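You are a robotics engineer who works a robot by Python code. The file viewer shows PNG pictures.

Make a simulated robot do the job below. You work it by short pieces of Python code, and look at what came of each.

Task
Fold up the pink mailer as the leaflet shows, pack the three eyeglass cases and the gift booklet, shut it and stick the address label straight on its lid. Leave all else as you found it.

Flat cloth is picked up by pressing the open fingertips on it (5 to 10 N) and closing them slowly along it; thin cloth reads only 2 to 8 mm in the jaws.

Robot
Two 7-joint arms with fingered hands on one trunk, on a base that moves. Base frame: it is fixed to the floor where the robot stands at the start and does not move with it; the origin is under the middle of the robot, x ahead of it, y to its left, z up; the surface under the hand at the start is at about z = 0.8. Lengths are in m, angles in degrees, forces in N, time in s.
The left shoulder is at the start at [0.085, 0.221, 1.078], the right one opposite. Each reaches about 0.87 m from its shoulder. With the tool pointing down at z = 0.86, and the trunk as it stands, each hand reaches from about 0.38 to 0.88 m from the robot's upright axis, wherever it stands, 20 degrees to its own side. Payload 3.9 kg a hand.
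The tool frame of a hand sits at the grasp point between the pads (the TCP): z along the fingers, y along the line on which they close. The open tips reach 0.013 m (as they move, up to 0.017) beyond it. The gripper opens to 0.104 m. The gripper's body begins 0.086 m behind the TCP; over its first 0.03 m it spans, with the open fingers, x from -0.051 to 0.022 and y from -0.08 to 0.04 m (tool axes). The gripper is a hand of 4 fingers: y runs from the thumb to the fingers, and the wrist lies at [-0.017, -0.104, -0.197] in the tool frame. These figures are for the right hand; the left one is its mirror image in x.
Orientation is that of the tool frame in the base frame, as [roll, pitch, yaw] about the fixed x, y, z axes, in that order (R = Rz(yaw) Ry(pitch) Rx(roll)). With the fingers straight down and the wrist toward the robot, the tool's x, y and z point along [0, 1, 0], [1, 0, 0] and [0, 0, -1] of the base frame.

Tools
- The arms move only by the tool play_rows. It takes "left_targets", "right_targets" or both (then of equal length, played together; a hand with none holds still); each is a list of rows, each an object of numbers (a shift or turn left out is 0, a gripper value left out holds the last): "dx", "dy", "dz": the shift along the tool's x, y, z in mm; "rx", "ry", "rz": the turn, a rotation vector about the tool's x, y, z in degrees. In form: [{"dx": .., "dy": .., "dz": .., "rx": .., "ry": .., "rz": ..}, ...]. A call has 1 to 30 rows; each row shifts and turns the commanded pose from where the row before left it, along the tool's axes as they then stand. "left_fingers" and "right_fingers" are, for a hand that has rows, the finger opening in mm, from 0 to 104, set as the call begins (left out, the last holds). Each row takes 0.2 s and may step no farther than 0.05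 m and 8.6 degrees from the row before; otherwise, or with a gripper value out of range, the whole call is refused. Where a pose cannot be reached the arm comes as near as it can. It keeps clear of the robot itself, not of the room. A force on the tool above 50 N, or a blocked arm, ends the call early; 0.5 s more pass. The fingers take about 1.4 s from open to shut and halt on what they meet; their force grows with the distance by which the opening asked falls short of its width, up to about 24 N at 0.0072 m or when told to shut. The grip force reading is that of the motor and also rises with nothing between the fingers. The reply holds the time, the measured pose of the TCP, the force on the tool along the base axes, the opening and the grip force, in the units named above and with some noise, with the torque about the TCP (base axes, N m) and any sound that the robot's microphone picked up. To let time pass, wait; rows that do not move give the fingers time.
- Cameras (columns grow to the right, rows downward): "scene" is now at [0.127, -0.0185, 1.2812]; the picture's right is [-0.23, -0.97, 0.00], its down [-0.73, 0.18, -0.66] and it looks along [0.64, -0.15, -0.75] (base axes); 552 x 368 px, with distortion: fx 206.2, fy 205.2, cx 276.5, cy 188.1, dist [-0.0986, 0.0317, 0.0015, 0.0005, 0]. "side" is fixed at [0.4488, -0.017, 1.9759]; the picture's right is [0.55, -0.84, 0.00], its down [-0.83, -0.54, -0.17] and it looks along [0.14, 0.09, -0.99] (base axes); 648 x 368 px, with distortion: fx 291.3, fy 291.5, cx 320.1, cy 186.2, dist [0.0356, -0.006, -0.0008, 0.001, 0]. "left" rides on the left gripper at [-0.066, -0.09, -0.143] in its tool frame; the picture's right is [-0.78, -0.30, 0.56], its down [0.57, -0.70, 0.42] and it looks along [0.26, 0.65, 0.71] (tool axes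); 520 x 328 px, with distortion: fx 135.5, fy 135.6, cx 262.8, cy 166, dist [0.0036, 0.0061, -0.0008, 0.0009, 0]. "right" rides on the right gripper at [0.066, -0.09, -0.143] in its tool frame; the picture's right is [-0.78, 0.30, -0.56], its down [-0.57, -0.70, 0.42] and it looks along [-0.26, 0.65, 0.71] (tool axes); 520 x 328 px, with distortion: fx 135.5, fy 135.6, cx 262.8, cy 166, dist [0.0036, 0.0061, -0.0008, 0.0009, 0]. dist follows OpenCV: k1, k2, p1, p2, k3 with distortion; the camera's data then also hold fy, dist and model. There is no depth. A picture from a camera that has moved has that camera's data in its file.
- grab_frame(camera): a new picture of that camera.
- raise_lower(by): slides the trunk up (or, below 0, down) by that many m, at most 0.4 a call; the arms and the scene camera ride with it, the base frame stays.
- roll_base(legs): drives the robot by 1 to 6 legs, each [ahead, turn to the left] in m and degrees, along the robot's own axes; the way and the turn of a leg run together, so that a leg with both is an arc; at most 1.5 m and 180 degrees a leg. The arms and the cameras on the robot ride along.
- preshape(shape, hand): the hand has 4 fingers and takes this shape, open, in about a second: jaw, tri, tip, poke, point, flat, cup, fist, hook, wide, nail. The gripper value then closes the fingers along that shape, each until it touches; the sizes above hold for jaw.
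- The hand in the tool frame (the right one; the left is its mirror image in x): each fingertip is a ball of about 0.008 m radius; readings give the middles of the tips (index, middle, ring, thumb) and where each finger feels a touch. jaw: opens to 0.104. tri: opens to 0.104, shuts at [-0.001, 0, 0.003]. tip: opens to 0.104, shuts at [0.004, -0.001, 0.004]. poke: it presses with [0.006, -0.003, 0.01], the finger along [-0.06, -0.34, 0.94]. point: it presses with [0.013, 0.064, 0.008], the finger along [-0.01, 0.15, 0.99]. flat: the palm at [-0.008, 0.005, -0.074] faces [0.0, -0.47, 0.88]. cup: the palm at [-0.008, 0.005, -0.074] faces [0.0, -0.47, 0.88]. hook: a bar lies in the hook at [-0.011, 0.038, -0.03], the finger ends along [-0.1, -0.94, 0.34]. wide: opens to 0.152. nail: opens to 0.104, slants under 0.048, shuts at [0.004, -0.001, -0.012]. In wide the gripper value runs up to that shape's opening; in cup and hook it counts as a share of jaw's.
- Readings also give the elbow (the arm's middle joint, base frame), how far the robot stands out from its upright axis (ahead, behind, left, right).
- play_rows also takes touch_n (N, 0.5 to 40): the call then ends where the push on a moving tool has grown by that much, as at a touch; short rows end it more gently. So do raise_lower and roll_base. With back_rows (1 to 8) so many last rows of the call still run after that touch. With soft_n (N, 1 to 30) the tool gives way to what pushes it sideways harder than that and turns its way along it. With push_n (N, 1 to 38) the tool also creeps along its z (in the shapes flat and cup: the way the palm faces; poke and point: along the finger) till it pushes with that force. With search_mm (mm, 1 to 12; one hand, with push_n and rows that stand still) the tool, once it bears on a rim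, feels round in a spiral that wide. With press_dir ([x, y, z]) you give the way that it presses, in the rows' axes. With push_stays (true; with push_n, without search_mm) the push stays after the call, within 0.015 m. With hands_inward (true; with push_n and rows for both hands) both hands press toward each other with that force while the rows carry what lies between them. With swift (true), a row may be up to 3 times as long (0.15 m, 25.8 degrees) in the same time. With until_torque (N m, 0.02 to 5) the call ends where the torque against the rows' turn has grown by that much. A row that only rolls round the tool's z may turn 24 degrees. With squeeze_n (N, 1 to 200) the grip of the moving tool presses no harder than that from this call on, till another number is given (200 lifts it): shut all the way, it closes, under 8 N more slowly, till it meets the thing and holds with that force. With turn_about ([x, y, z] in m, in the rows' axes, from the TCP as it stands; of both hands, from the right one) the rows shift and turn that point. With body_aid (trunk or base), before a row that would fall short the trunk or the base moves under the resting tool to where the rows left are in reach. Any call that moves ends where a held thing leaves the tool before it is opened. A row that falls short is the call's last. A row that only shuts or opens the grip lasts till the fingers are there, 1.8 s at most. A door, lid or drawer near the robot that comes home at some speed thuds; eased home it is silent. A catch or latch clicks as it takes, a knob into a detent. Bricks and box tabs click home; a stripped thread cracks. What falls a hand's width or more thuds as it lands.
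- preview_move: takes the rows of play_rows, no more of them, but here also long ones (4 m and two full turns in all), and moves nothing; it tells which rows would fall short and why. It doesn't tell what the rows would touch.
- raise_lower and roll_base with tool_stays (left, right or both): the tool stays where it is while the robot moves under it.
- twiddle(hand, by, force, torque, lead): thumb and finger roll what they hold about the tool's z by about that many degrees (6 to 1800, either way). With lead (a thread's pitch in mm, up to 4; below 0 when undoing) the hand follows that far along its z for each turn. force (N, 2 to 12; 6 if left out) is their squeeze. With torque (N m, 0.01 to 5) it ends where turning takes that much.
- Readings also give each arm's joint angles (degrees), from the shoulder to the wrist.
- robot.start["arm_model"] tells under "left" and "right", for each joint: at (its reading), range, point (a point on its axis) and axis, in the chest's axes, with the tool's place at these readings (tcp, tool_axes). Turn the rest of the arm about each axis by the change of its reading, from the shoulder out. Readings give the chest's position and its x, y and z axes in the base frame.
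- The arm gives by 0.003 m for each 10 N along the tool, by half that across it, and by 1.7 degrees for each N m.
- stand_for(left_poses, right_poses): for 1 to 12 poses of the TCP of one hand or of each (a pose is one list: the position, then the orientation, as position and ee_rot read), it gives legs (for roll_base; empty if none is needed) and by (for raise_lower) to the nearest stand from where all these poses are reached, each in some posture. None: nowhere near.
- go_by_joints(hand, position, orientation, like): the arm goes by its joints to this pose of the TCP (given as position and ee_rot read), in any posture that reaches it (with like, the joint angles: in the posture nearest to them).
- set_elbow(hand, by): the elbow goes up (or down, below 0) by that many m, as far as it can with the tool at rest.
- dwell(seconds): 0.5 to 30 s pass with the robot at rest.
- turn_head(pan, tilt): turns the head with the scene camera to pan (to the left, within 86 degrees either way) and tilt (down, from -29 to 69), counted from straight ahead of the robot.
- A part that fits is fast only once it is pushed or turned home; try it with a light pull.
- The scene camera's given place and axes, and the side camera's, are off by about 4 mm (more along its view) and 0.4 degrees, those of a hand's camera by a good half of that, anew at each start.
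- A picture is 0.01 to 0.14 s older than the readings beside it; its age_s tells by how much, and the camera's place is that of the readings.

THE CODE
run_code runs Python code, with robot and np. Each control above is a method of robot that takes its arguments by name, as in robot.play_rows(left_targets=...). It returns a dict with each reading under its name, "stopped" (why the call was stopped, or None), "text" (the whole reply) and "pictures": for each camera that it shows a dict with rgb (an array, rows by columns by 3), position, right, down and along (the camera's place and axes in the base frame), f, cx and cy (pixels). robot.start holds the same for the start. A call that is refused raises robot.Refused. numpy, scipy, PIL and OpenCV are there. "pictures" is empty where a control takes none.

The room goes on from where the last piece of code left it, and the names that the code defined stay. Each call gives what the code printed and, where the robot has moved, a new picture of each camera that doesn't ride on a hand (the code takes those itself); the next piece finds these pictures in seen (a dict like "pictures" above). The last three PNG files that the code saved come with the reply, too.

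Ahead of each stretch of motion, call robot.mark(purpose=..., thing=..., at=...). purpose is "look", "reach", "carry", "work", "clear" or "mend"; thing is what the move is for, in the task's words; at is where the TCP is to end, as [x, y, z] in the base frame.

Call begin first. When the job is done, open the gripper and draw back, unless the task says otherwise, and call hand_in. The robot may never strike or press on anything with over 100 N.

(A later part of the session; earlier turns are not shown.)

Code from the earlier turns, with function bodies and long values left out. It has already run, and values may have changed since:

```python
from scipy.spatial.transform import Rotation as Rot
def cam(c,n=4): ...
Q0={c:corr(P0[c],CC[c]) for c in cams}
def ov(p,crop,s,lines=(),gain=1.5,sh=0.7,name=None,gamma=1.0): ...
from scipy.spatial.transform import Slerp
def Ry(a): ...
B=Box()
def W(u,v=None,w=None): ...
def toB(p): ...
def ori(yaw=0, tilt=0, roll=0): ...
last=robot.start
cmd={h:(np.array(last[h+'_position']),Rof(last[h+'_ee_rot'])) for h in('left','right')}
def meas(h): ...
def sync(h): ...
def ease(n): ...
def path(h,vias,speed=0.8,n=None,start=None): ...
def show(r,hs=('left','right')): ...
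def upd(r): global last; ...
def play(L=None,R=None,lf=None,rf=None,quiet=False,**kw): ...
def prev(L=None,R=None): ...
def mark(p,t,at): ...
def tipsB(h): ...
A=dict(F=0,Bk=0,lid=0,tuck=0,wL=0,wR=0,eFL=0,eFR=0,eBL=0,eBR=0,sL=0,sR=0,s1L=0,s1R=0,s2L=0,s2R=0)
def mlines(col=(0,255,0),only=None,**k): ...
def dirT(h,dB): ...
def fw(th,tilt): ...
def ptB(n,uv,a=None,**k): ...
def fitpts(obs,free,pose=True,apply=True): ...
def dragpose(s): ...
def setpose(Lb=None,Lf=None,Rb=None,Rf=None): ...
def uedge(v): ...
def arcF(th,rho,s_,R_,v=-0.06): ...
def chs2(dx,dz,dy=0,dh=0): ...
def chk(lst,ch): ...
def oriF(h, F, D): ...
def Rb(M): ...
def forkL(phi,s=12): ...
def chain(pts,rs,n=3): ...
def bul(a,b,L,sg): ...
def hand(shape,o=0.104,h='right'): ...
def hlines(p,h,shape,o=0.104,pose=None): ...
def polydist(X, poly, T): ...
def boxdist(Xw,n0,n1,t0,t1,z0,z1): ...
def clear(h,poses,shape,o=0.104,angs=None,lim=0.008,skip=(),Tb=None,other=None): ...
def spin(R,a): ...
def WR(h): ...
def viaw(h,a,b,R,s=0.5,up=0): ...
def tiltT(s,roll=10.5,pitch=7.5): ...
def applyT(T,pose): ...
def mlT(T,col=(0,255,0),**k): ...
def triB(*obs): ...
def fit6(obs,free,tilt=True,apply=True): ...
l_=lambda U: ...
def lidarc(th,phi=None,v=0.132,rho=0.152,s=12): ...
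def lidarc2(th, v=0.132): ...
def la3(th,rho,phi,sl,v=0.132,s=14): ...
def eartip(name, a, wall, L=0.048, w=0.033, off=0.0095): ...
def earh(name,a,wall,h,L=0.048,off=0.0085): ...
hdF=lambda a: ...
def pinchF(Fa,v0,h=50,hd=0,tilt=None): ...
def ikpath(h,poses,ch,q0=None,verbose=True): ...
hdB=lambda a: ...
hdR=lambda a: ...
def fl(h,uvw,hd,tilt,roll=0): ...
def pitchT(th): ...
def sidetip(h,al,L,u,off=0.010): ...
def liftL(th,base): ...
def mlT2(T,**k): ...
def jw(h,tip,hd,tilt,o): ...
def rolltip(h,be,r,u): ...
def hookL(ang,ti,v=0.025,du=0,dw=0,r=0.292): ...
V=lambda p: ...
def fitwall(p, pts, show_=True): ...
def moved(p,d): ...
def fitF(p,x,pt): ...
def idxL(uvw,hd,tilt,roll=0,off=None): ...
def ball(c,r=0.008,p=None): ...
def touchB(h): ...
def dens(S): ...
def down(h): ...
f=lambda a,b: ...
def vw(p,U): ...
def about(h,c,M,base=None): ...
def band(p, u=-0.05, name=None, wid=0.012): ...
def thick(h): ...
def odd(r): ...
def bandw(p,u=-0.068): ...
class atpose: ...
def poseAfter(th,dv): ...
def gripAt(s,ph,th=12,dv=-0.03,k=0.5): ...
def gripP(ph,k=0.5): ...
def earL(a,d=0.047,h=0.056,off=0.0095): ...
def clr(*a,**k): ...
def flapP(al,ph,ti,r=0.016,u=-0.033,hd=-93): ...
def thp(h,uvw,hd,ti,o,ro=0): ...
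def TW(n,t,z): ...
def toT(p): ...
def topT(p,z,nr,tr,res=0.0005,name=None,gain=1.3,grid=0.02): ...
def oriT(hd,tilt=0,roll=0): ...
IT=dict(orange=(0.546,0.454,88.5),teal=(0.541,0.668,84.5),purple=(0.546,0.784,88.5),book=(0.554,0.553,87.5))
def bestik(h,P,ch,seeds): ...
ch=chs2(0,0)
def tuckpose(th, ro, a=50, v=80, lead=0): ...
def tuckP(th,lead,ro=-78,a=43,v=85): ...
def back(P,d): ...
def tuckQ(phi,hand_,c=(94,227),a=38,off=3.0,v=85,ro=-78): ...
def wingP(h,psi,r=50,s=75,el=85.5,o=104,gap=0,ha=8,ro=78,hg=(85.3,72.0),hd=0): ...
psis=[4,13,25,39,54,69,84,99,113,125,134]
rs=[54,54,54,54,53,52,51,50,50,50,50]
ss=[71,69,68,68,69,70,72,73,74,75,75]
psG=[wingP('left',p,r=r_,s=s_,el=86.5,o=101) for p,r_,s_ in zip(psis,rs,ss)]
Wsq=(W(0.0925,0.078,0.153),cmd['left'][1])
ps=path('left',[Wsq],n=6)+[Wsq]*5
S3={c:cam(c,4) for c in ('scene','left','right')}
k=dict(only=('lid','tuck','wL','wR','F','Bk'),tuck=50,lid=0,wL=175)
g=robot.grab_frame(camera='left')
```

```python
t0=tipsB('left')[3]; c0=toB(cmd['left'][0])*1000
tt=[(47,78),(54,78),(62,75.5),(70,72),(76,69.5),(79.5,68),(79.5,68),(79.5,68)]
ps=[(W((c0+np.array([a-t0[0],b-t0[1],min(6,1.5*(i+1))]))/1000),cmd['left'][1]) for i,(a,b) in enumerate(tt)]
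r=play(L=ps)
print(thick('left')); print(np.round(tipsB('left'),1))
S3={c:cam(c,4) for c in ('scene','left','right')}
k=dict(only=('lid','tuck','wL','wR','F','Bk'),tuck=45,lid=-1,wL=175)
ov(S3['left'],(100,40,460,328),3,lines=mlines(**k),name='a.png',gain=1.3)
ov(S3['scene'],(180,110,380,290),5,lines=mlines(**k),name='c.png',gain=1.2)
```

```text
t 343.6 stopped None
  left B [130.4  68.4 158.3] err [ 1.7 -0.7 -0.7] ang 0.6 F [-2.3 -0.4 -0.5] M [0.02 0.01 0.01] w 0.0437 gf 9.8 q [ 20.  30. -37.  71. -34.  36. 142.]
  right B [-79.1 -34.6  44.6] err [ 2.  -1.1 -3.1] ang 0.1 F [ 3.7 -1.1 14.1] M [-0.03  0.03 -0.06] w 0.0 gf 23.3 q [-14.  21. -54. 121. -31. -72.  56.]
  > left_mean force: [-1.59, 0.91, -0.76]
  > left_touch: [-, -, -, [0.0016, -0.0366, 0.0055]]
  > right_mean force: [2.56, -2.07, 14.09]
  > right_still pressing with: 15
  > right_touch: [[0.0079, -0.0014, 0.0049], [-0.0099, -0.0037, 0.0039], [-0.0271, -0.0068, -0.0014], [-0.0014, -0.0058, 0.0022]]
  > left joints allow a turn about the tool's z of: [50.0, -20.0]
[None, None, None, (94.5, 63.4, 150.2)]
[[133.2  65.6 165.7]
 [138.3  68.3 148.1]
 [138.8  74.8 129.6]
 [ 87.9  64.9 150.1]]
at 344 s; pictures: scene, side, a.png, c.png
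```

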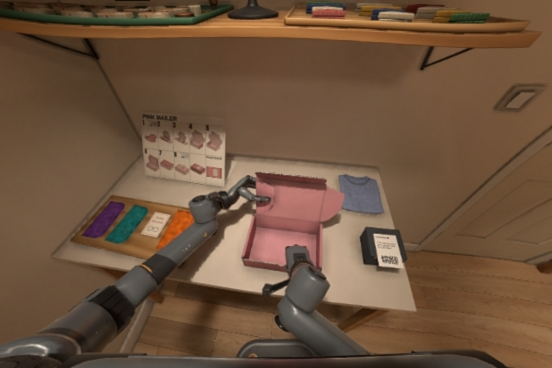

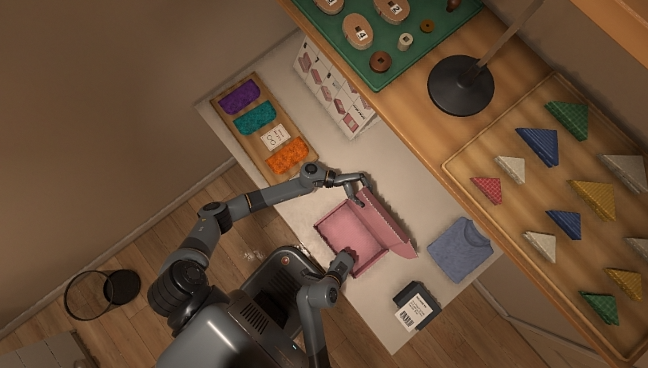

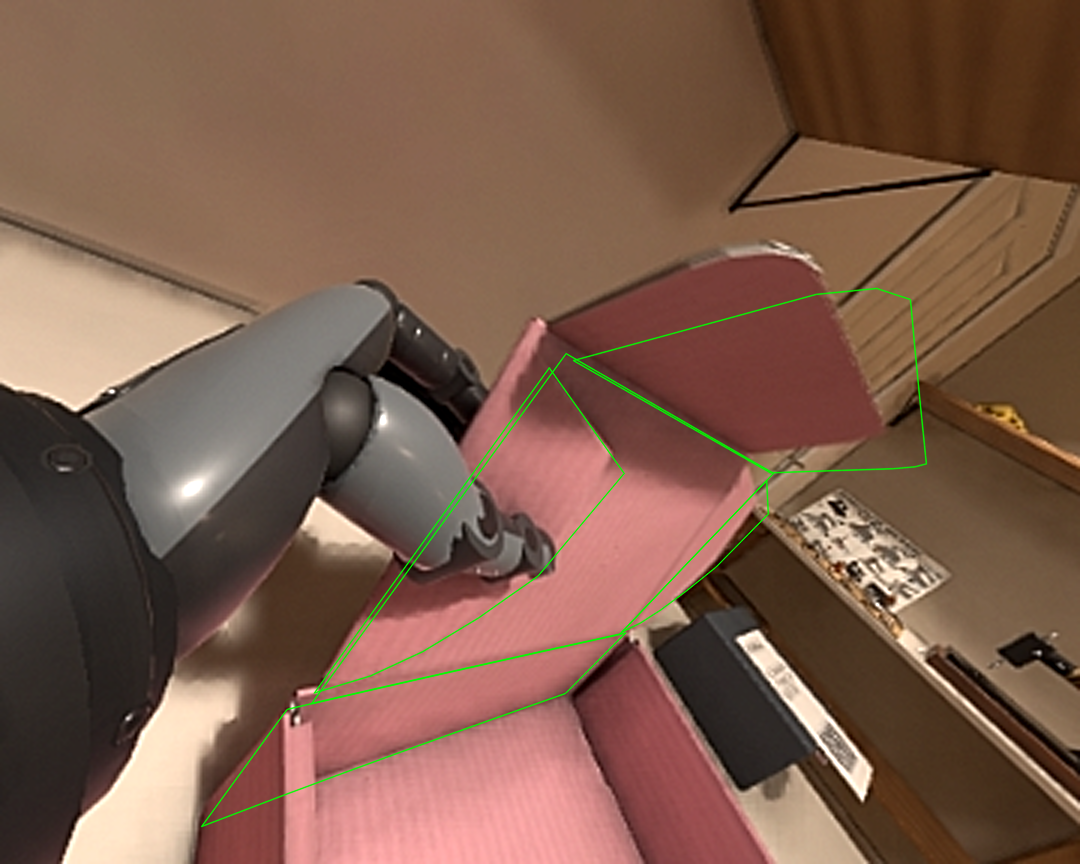

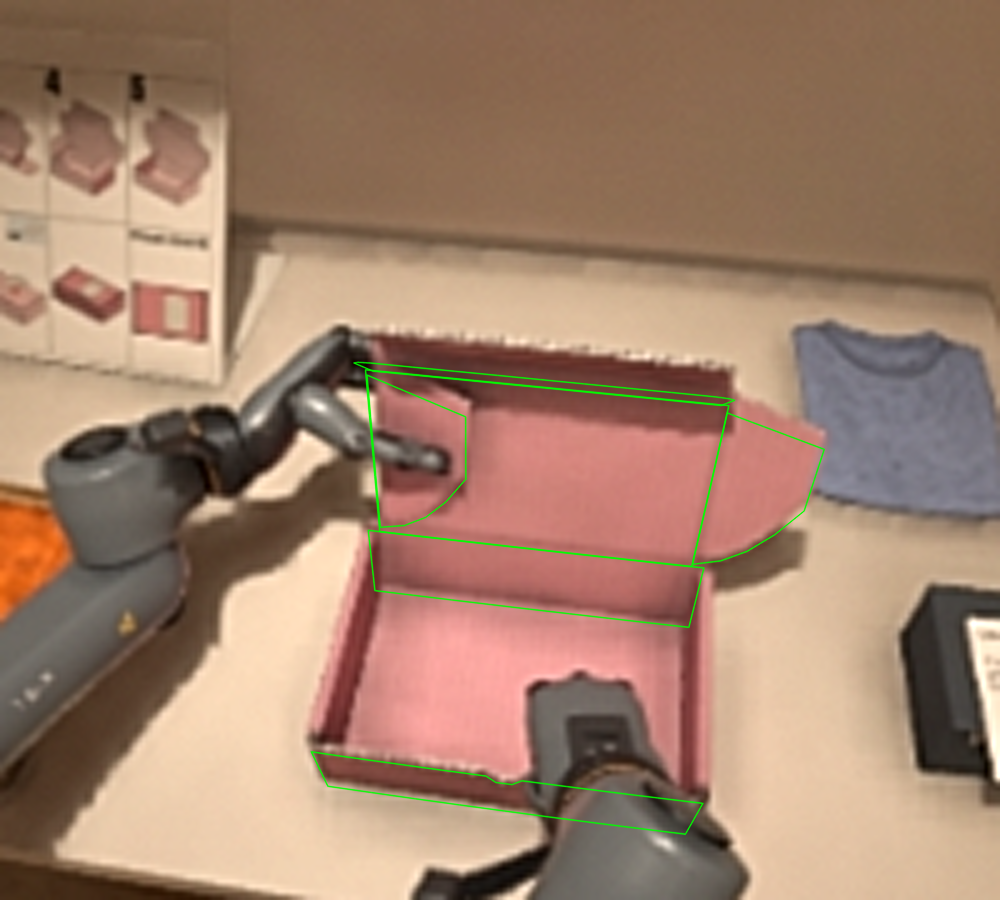

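```python
Rw=cmd['left'][1]
end=(W(0.085,0.185,0.175),Rb(Ry(-8))@ori(0,0,-68))
ps=path('left',[(W(0.115,0.074,0.159),Rw),(W(0.102,0.105,0.161),Rw),(W(0.097,0.14,0.165),Rw),end],n=9)
for p in ps: print(np.round(toB(p[0])*1000))
mark('clear','left wing of the mailer lid',end[0])
r=play(L=ps,lf=104,squeeze_n=200)
print(thick('left')); print(np.round(tipsB('left'),1))
S3={c:cam(c,4) for c in ('scene','left','right','side')}
k=dict(only=('lid','tuck','wL','wR','F','Bk'),tuck=45,lid=-1,wL=95)
ov(S3['left'],(100,40,460,328),3,lines=mlines(**k),name='a.png',gain=1.3)
ov(S3['side'],(290,160,430,290),7,lines=mlines(**k),name='b.png',gain=1.3)
ov(S3['scene'],(180,110,380,290),5,lines=mlines(**k),name='c.png',gain=1.2)
```

```text
[121.  71. 159.]
[112.  79. 159.]
[104.  98. 160.]
[100. 118. 162.]
[ 98. 137. 165.]
[ 93. 154. 167.]
[ 89. 170. 171.]
[ 86. 181. 174.]
[ 85. 185. 175.]
t 346.3 stopped None
  left B [ 88.3 184.5 175.8] err [ 3.3 -0.5  0.8] ang 0.5 F [-0.3 -0.5  0.1] M [-0.02 -0.05 -0.01] w 0.0976 gf 0.1 q [ 12.  48. -31.  82. -37.  39. 146.]
  right B [-78.9 -33.9  45.1] err [ 2.2 -0.3 -2.6] ang 0.1 F [ 1.2 -1.6 14.6] M [-0.03  0.   -0.09] w 0.0 gf 23.7 q [-14.  21. -54. 121. -31. -72.  56.]
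  > right_still pressing with: 15
  > right_touch: [[0.0075, -0.0002, 0.0046], [-0.0098, -0.0038, 0.0042], [-0.0281, -0.007, -0.001], [-0.0006, -0.0059, 0.0011]]
  > left joints allow a turn about the tool's z of: [80.0, -20.0]
None
[[145.3 176.9 194.1]
 [148.8 183.9 173.3]
 [151.6 197.3 152.6]
 [ 29.2 184.4 166.4]]
at 347 s; pictures: scene, side, a.png, b.png, c.png
```

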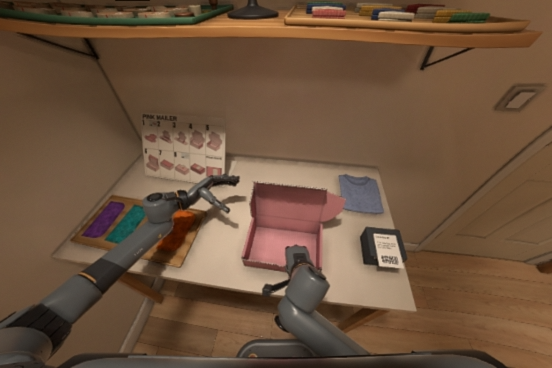

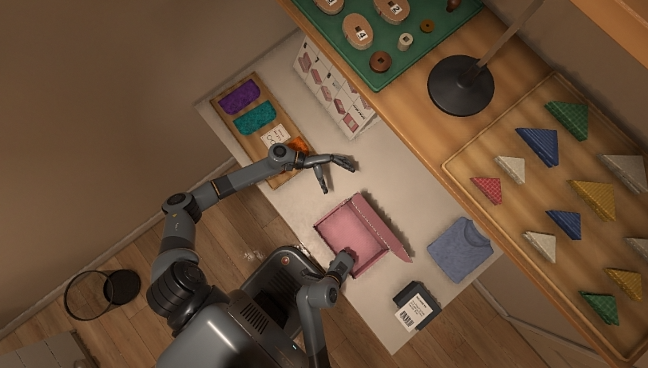

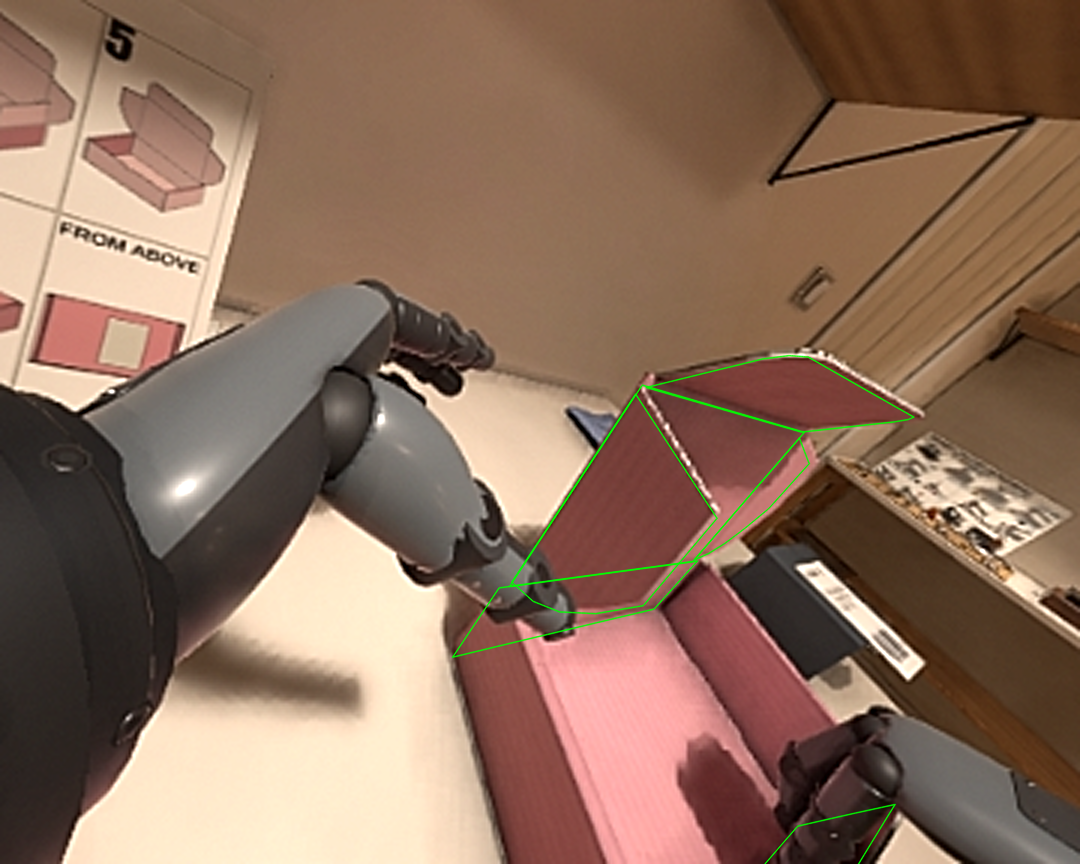

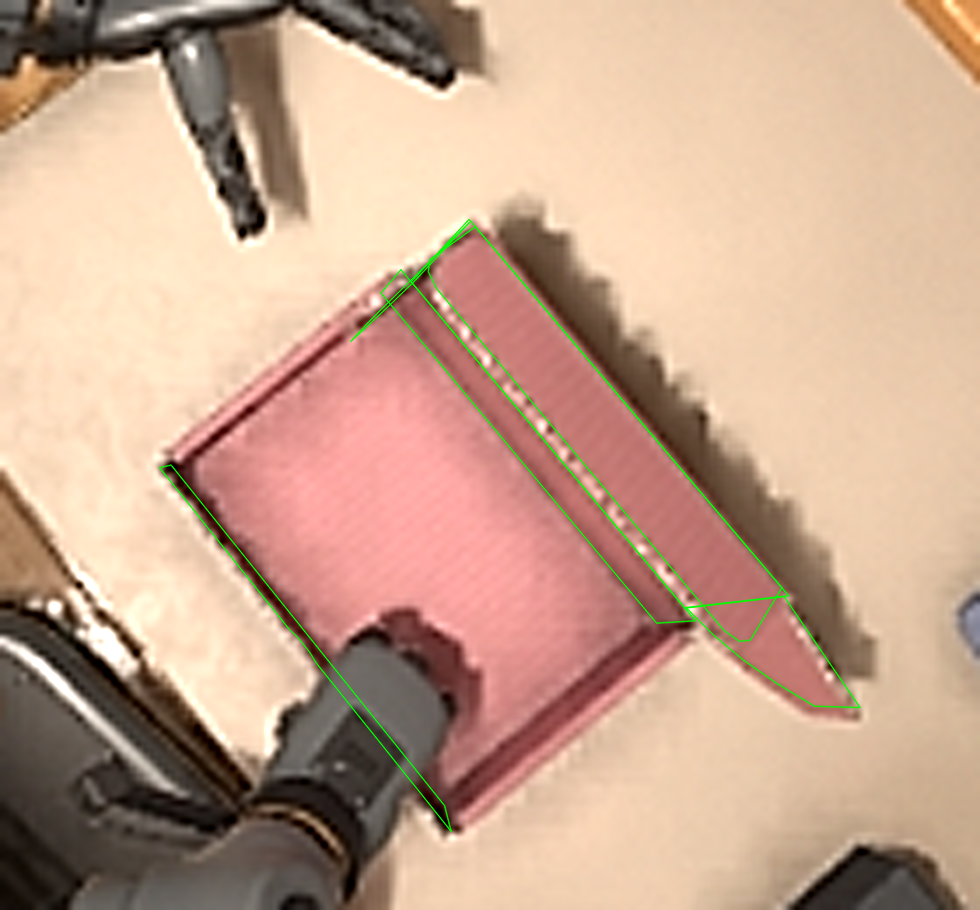

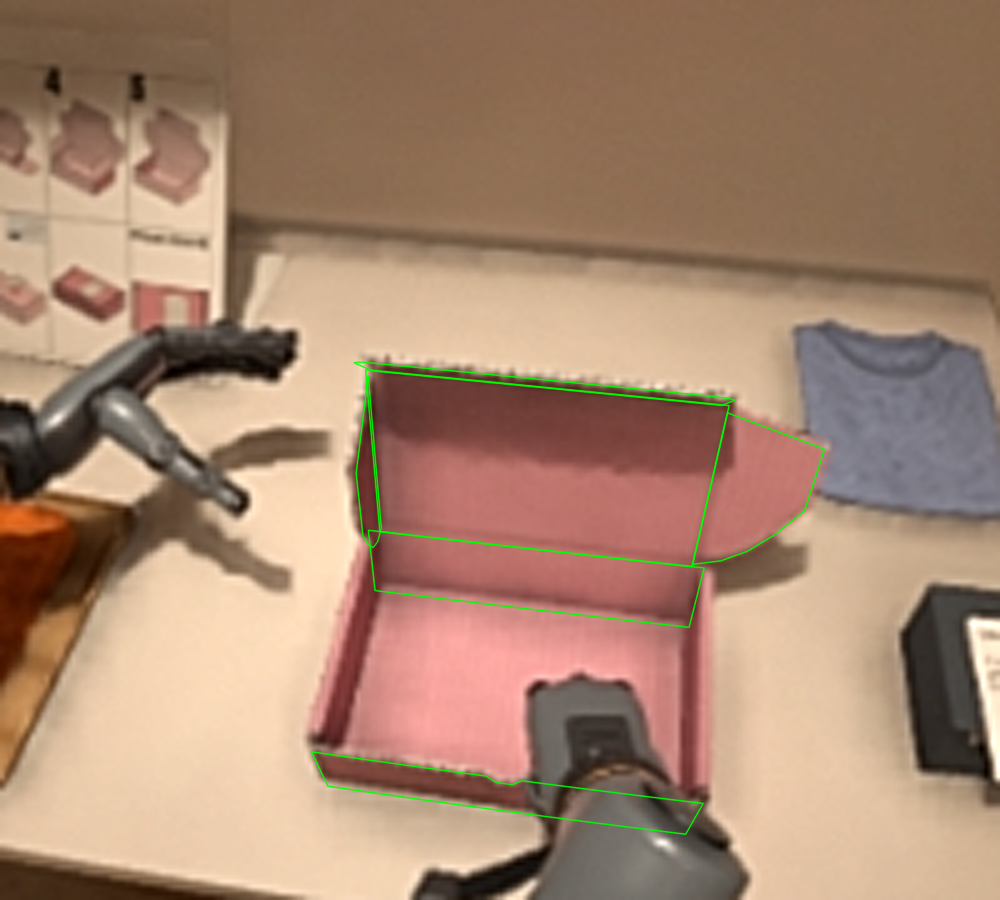

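```python
A.update(tuck=44,wL=95,lid=-1,wR=3)
seeds=[[30,40,-30,90,60,-60,0],[20,30,0,60,0,-60,-60],[40,20,20,60,-60,-70,-20],[10,40,-40,100,20,-70,-60],[50,30,-60,50,100,-60,-90]]
def pickP(name,z=0.818,tilt=0,dt=0,dn=0,roll=0):
    n_,t_,h_=IT[name]; return (TW(n_+dn,t_+dt,z),oriT(h_,tilt,roll))
for dz in (0,-0.08,-0.12,-0.16,-0.20):
    c_=chs2(0,dz);print('dz',dz)
    for nm,P in [(k,pickP(k)) for k in ('orange','teal','purple')]+[('box',(W(0,0,0.012),ori(0))),('over',(W(-0.05,0,0.12),ori(0))),('close',(W(-0.02,-0.03,0.2),ori(0,5)))]:
        e,q=bestik('left',P,c_,seeds);print('  ',nm,np.round(q).astype(int),round(e,3))
```

```text
dz 0
   orange [ 12  31 -27  87  -2 -95 105] 0.0
   teal [ 19  30   3  59  -8 -69  74] 0.0
   purple [  53   49 -109   21   89  -38   87] 0.09
   box [ 39  34 -86 106   3 -71  90] 0.0
   over [ 35  37 -77 128   4 -90  83] 0.0
   close [ 61  38 -85 132  20 -93  98] 0.0
dz -0.08
   orange [  13   31  -20   97   -3 -106   97] 0.0
   teal [ 29  74 -51  81  40 -70 104] 0.0
   purple [ 41  61 -52  42  45 -59  83] 0.0
   box [ 46  38 -84 118  11 -80  89] 0.0
   over [ 50  42 -77 138  20 -97  90] 0.0
   close [ 79  44 -82 138  39 -92 104] 0.0
dz -0.12
   orange [ 56  76 -81 112  50 -91 138] 0.0
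   teal [ 35  81 -58  87  47 -70 105] 0.0
   purple [ 42  68 -54  51  49 -63  85] 0.0
   box [ 51  40 -82 124  17 -83  90] 0.0
   over [ 72  49 -84 143  36 -91 102] 0.0
   close [ 89  47 -81 139  49 -90 105] 0.0
dz -0.16
   orange [ 65  80 -86 116  56 -91 137] 0.0
   teal [ 41  86 -63  91  52 -72 105] 0.0
   purple [ 45  74 -59  57  54 -65  86] 0.0
   box [ 58  43 -82 128  24 -85  93] 0.0
   over [ 68  47 -73 144  41 -98  97] 0.0
   close [ 97  51 -79 140  59 -88 105] 0.0
dz -0.2
   orange [ 73  84 -90 119  61 -93 136] 0.0
   teal [ 48  90 -66  93  56 -74 103] 0.0
   purple [ 50  78 -63  61  58 -67  85] 0.0
   box [ 68  46 -83 132  33 -85  96] 0.0
   over [  64   43  -62  144   45 -106   92] 0.0
   close [105  53 -78 139  68 -85 103] 0.0
at 347 s; pictures: none, as the robot has not moved
```

```python
S4={c:cam(c,8) for c in ('scene','side')}
topT(S4['side'],0.818,(0.39,0.68),(0.35,0.89),0.0005,name='a.png',gain=1.2)
topT(S4['scene'],0.818,(0.39,0.68),(0.35,0.89),0.0005,name='b.png',gain=1.5)
topT(Q0['side'],0.818,(0.39,0.68),(0.35,0.89),0.0005,name='c.png',gain=1.2)
```

```text
at 350 s; pictures: a.png, b.png, c.png
```

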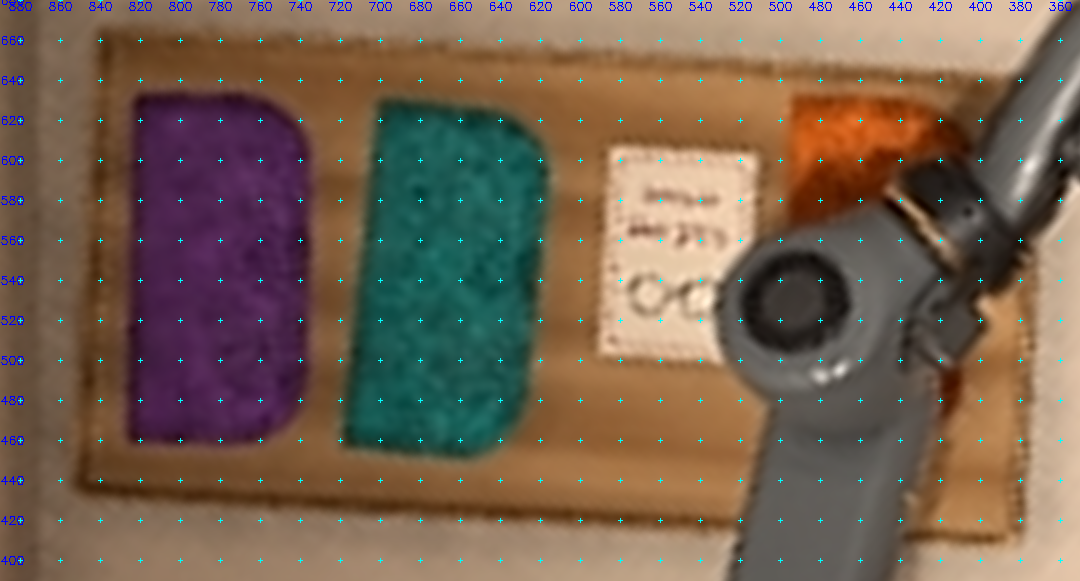

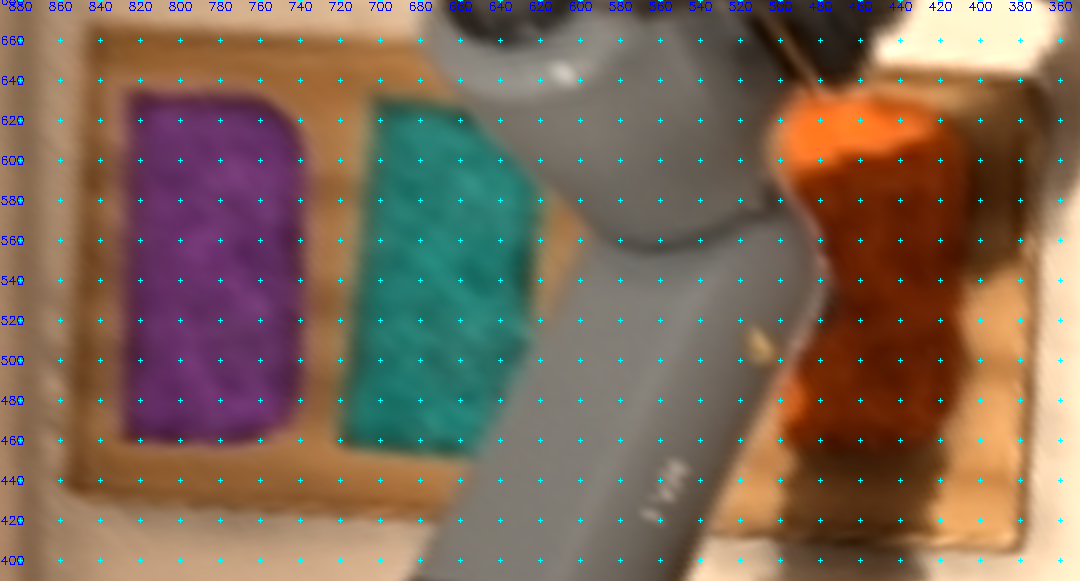

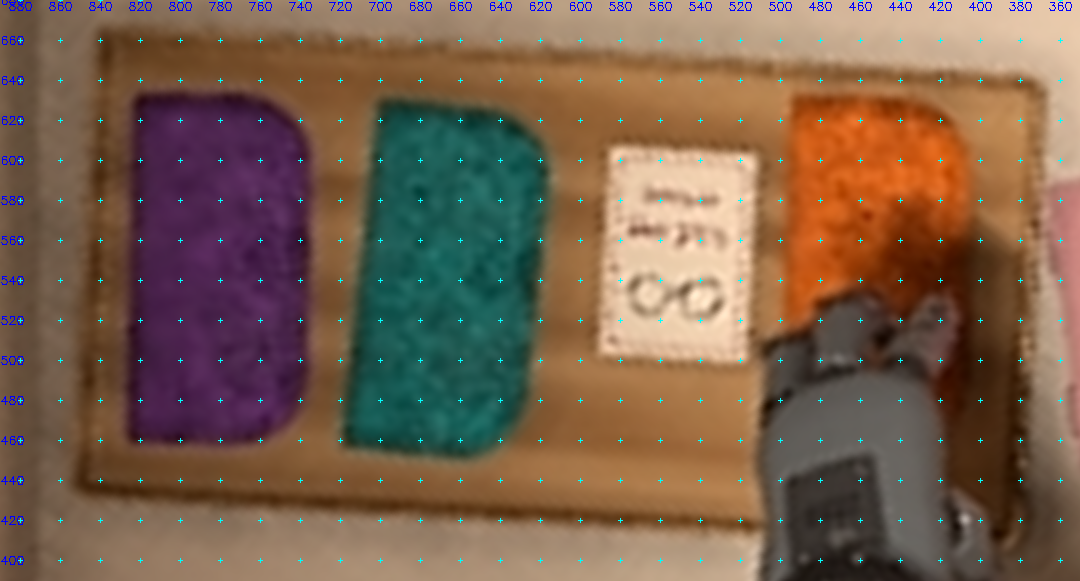

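```python
DZ=0.07
hovO=pickP('orange',0.92+DZ)
mid=(W(0.055,0.29,0.175),Slerp([0,1],Rot.from_matrix([cmd['left'][1],hovO[1]]))(0.5).as_matrix())
psL=path('left',[mid,hovO],speed=0.85)
print(len(psL)); clr('left',psL,'jaw',0.104,lim=0.03)
Rr=cmd['right'][1]
print(np.round(toB(cmd['right'][0])*1000,1))
cmdR0=(cmd['right'][0]-np.array([0,0,0.007]),Rr)
WR=wingP('right',0,gap=16,o=60); stby=(WR[0]+W(0,-0.012,DZ)-B.c,WR[1]); print(np.round(toB(stby[0])*1000))
pR=toB(meas('right')[0])
first=[(W(pR[0],pR[1],pR[2]-0.001),Rr),(W(pR[0],pR[1],pR[2]+0.006),Rr)]
viasR=[(W(-0.080,-0.037,0.085),ori(7,0,2)),(W(-0.06,-0.075,0.16),ori(4,-2,20)),(W(0.0,-0.17,0.235),ori(0,-3,50)),(W(0.085,-0.195,0.25),Rb(Ry(-8))@ori(0,0,70)),stby]
psR=first+path('right',viasR,start=first[-1],speed=0.8)
print(len(psR)); clr('right',psR[2:],'jaw',0.06,lim=0.015)
down_=[(stby[0]-[0,0,d],stby[1]) for d in (0.02,0.045,0.07)]
clr('right',down_,'jaw',0.06,lim=0.015)
sv=cmd['right'];cmd['right']=cmdR0
n_=max(len(psL),len(psR))
psL=path('left',[mid,hovO],n=n_); psR=first+path('right',viasR,start=first[-1],n=n_-2)
r=prev(L=psL,R=psR); cmd['right']=sv
o=ikpath('left',psL[1::2],ch); o=ikpath('right',psR[1::2],ch)
```

```text
17
    left clear
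[-81.1 -33.5  47.7]
[ 155. -175.  220.]
17
    right clear
    right ('thumb', 'wR') [(0, 9), (1, 11), (2, 13)]
right hand would fall short: row 7, 8, 9, 10, 11 (row 7: the arm would meet the robot's body; short by 0.009 m and 2.0 degrees; another posture of the arm reaches the last pose; with body_aid the robot looks for a place from which the rows are in reach)
left fingertips at the last pose, as now bent (base frame): [[0.69, 0.32, 0.986], [0.669, 0.328, 0.984], [0.646, 0.336, 0.988], [0.64, 0.211, 0.988]]
right fingertips at the last pose, as now bent (base frame): [[0.613, -0.324, 1.026], [0.612, -0.329, 1.008], [0.608, -0.335, 0.991], [0.599, -0.323, 1.016]]
    0 [ 38.  77. -76. 104.  41.  20.  95.] 0.0
    1 [ 14.  75. -43. 116.  60.  -9.  74.] 0.0
    2 [ -3.  50. -14. 121.  45. -45.  71.] 0.0
    3 [ -2.  48. -13. 123.  32. -60.  83.] 0.0
    4 [  2.  54. -18. 124.  27. -73.  97.] 0.0
    5 [ 14.  69. -31. 124.  33. -81. 114.] 0.0
    6 [ 42.  82. -61. 122.  46. -85. 130.] 0.0
    7 [ 65.  82. -84. 118.  56. -91. 136.] 0.0
    0 [ -1.  33. -64. 124. -24. -78.  70.] 0.0
    1 [ -1.  33. -60. 132. -17. -84.  68.] 0.0
    2 [-12.  32. -42. 143.  -4. -78.  59.] 0.0
    3 [-22. -23. -15. 144.   1. -91.   8.] 0.073
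    4 [  -7.  -23.   12.  144.   26. -102.   11.] 0.038
    5 [-22.  34.  10. 138.  71. -54.  37.] 0.0
    6 [-13.  29.  12. 124.  86. -50.  24.] 0.0
    7 [ -2.  27.   8. 108.  94. -48.  15.] 0.0
at 352 s; pictures: scene, side
```

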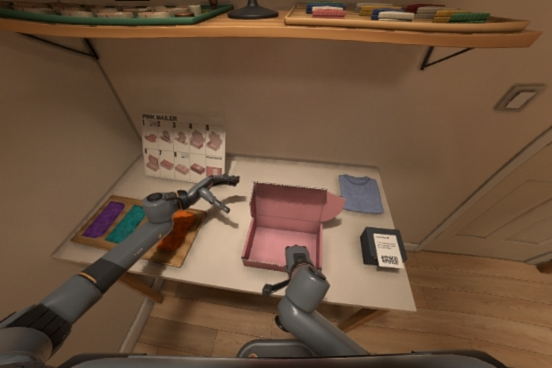

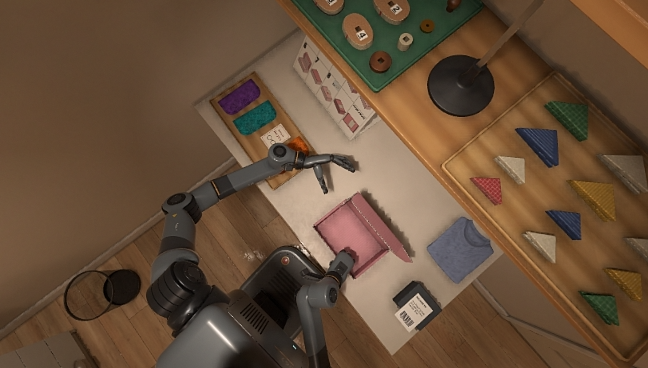

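```python
for viasR in ([(W(-0.078,-0.037,0.088),ori(8,-3,3)),(W(-0.045,-0.075,0.125),ori(10,-12,16)),(W(0.0,-0.17,0.14),ori(10,-14,40)),(W(0.07,-0.215,0.18),Rb(Ry(-2))@ori(4,0,66)),stby],
              [(W(-0.078,-0.037,0.088),ori(8,-3,3)),(W(-0.035,-0.075,0.125),ori(15,-18,16)),(W(0.01,-0.18,0.135),ori(20,-20,40)),(W(0.08,-0.215,0.18),Rb(Ry(0))@ori(8,0,66)),stby]):
    psR=first+path('right',viasR,start=first[-1],speed=0.8)
    print(len(psR)); clr('right',psR[2:],'jaw',0.06,lim=0.015)
    sv=cmd['right'];cmd['right']=cmdR0
    r=prev(R=psR); cmd['right']=sv
    o=ikpath('right',psR[1::2],ch)
```

```text
18
    right ('thumb', 'wR') [(14, 9)]
every row is in reach
right fingertips at the last pose, as now bent (base frame): [[0.613, -0.324, 1.025], [0.612, -0.328, 1.008], [0.608, -0.335, 0.991], [0.599, -0.323, 1.016]]
    0 [ -1.  33. -64. 124. -24. -78.  70.] 0.0
    1 [  1.  33. -58. 132. -11. -86.  65.] 0.0
    2 [ -4.  32. -36. 137.  15. -84.  50.] 0.0
    3 [ -7.  54. -22. 136.  47. -61.  50.] 0.0
    4 [-12.  61. -10. 128.  78. -49.  33.] 0.0
    5 [-17.  44.   4. 122.  85. -55.  21.] 0.0
    6 [-15.  32.  11. 117.  89. -56.  17.] 0.0
    7 [ -7.  27.  11. 110.  93. -52.  14.] 0.0
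    8 [ -0.  27.   7. 104.  96. -48.  13.] 0.0
20
    right ('middle', 'wR') [(7, 9), (8, 2), (9, 10)]
    right ('ring', 'wR') [(7, 8)]
    right ('index', 'wR') [(8, 12), (9, 11), (10, 11), (11, 13)]
    right ('thumb', 'wR') [(16, 9)]
every row is in reach
right fingertips at the last pose, as now bent (base frame): [[0.613, -0.324, 1.026], [0.612, -0.329, 1.008], [0.608, -0.335, 0.991], [0.599, -0.323, 1.016]]
    0 [ -1.  33. -64. 124. -24. -78.  70.] 0.0
    1 [  1.  33. -58. 132. -11. -86.  65.] 0.0
    2 [  4.  37. -43. 135.  18. -85.  56.] 0.0
    3 [ 10.  59. -36. 133.  52. -66.  53.] 0.0
    4 [  5.  68. -24. 122.  87. -56.  27.] 0.0
    5 [ -3.  60.  -9. 115.  96. -59.  16.] 0.0
    6 [ -9.  48.   3. 113.  96. -61.  14.] 0.0
    7 [-10.  36.   9. 112.  94. -60.  15.] 0.0
    8 [ -5.  27.  11. 108.  93. -55.  14.] 0.0
    9 [ -0.  27.   7. 104.  96. -48.  13.] 0.0
at 356 s; pictures: scene, side
```

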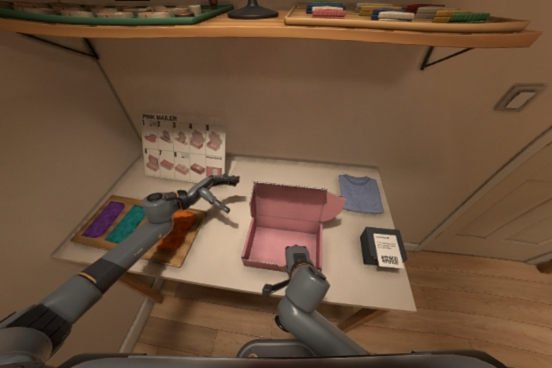

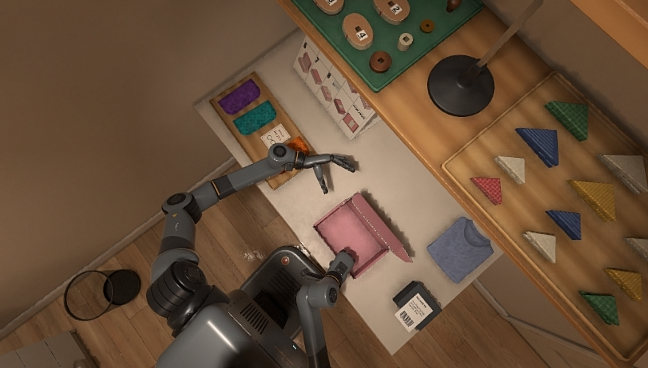

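```python
WR=wingP('right',0,gap=18,o=76); stby=(WR[0]+W(0,-0.022,DZ)-B.c,WR[1]); print(np.round(toB(stby[0])*1000))
viasR=[(W(-0.078,-0.037,0.088),ori(8,-3,3)),(W(-0.048,-0.075,0.125),ori(10,-12,16)),(W(-0.008,-0.175,0.14),ori(10,-14,40)),(W(0.07,-0.225,0.18),Rb(Ry(-2))@ori(4,0,66)),stby]
psR=first+path('right',viasR,start=first[-1],speed=0.8)
txt=clr('right',psR[2:],'jaw',0.076,lim=0.012)
psL=path('left',[mid,hovO],n=len(psR))
cmd['right']=cmdR0
r=prev(L=psL,R=psR)
if 'every row is in reach' in r['text'] and 'clear' in txt:
    mark('reach','orange eyeglass case',pickP('orange')[0])
    r=play(L=psL,R=psR,rf=76)
    S5={c:cam(c,6) for c in ('scene','left','right','side')}
    ov(S5['left'],(0,0,520,328),2,name='a.png',gain=1.3)
    ov(S5['scene'],(180,110,400,290),4,lines=mlines(only=('lid','tuck','wL','wR','F','Bk')),name='c.png',gain=1.2)
```

```text
[ 165. -185.  221.]
    right clear
every row is in reach
left fingertips at the last pose, as now bent (base frame): [[0.69, 0.32, 0.986], [0.669, 0.328, 0.985], [0.646, 0.336, 0.989], [0.64, 0.211, 0.988]]
right fingertips at the last pose, as now bent (base frame): [[0.62, -0.336, 1.027], [0.619, -0.34, 1.009], [0.615, -0.348, 0.992], [0.605, -0.336, 1.017]]
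t 361.8 stopped None
  left B [ 23.7 408.4 185.5] err [ 2.8 -0.2 -1.5] ang 0.2 F [ 0.1 -0.3  0.2] M [ 0.02 -0.02  0.  ] w 0.0975 gf 0.1 q [  86.   81. -108.  117.   62.  -85.  140.]
  right B [ 168.8 -184.1  215.5] err [ 4.2  1.4 -5.9] ang 0.8 F [-0.8  0.2  0. ] M [ 0.03 -0.02 -0.02] w 0.0771 gf 0.2 q [  6.  12.  20. 101.  83. -63.  12.]
  > left joints allow a turn about the tool's z of: [90.0, -50.0]
  > right joints allow a turn about the tool's z of: [170.0, -90.0]
at 363 s; pictures: scene, side, a.png, c.png
```

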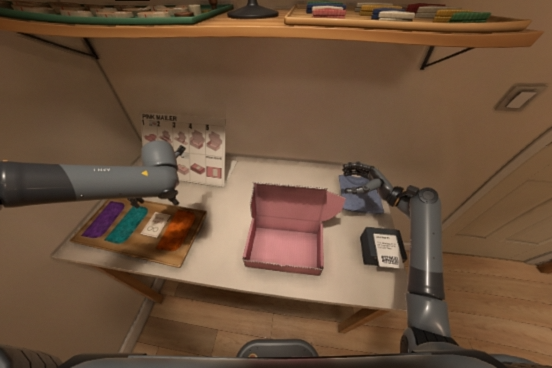

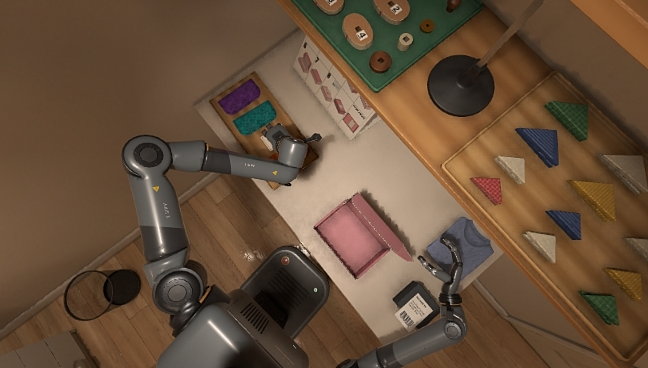

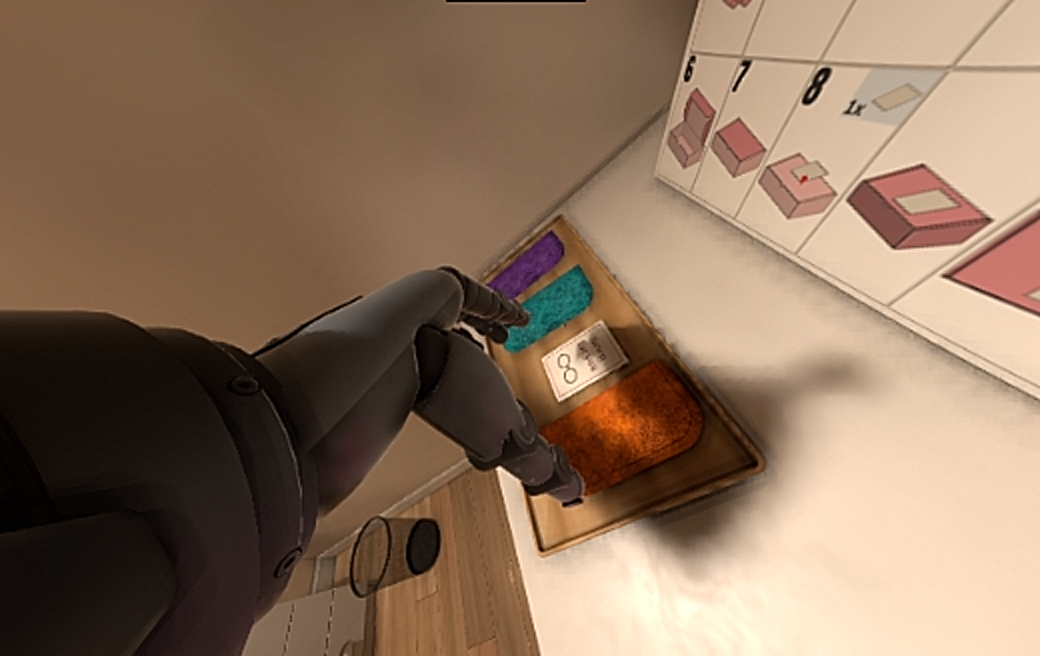

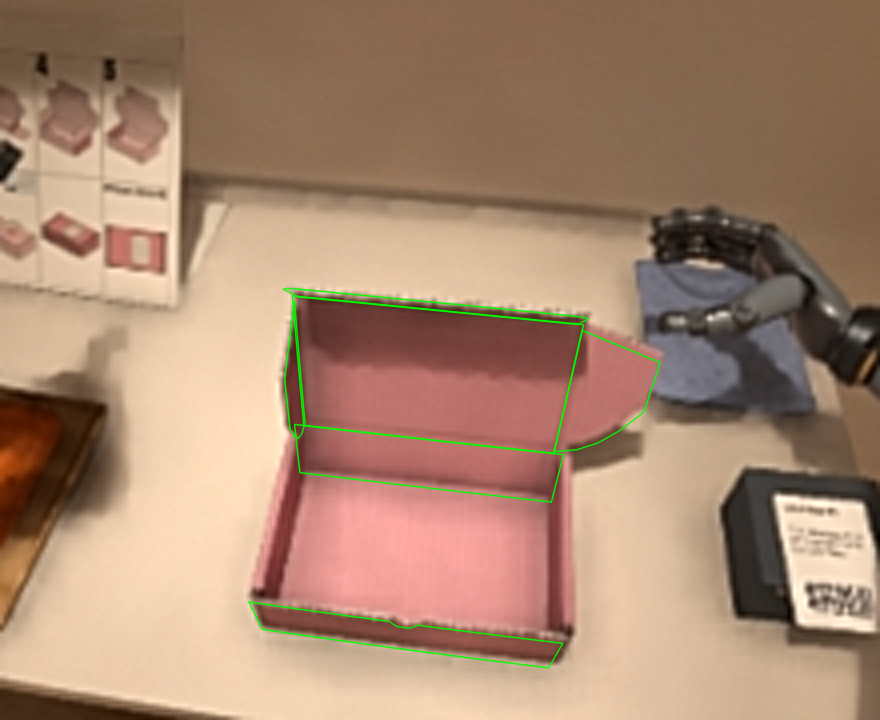

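```python
sync('left');sync('right')
r=upd(robot.raise_lower(by=-DZ)); 
for h in('left','right'): cmd[h]=(cmd[h][0]-[0,0,DZ],cmd[h][1])
show(r); print(last['chest position'])
S6={c:cam(c,8) for c in ('scene','left','right','side')}
ov(S6['left'],(230,90,420,300),5,name='a.png',gain=1.5,gamma=0.8)
ov(S5['left'],(230,90,420,300),5,name='b.png',gain=1.5,gamma=0.8)
topT(S6['left'],0.818,(0.39,0.68),(0.35,0.89),0.0005,name='c.png',gain=1.8)
```

```text
t 366.4 stopped None
  left B [ 23.  408.1 115.7] err [-0.7 -0.3  0.2] ang 0.1 F [-0.1  0.1  0.4] M [-0.    0.01  0.02] w 0.0975 gf 0.0 q [  85.   81. -108.  117.   62.  -85.  140.]
  right B [ 167.5 -184.   146.5] err [-1.3  0.   1. ] ang 0.2 F [-0.9 -0.9  0.5] M [-0.02  0.    0.01] w 0.0771 gf 0.1 q [  6.  13.  19. 101.  84. -63.  12.]
[0.0688, -0.0164, 1.2042]
at 368 s; pictures: scene, side, a.png, b.png, c.png
```

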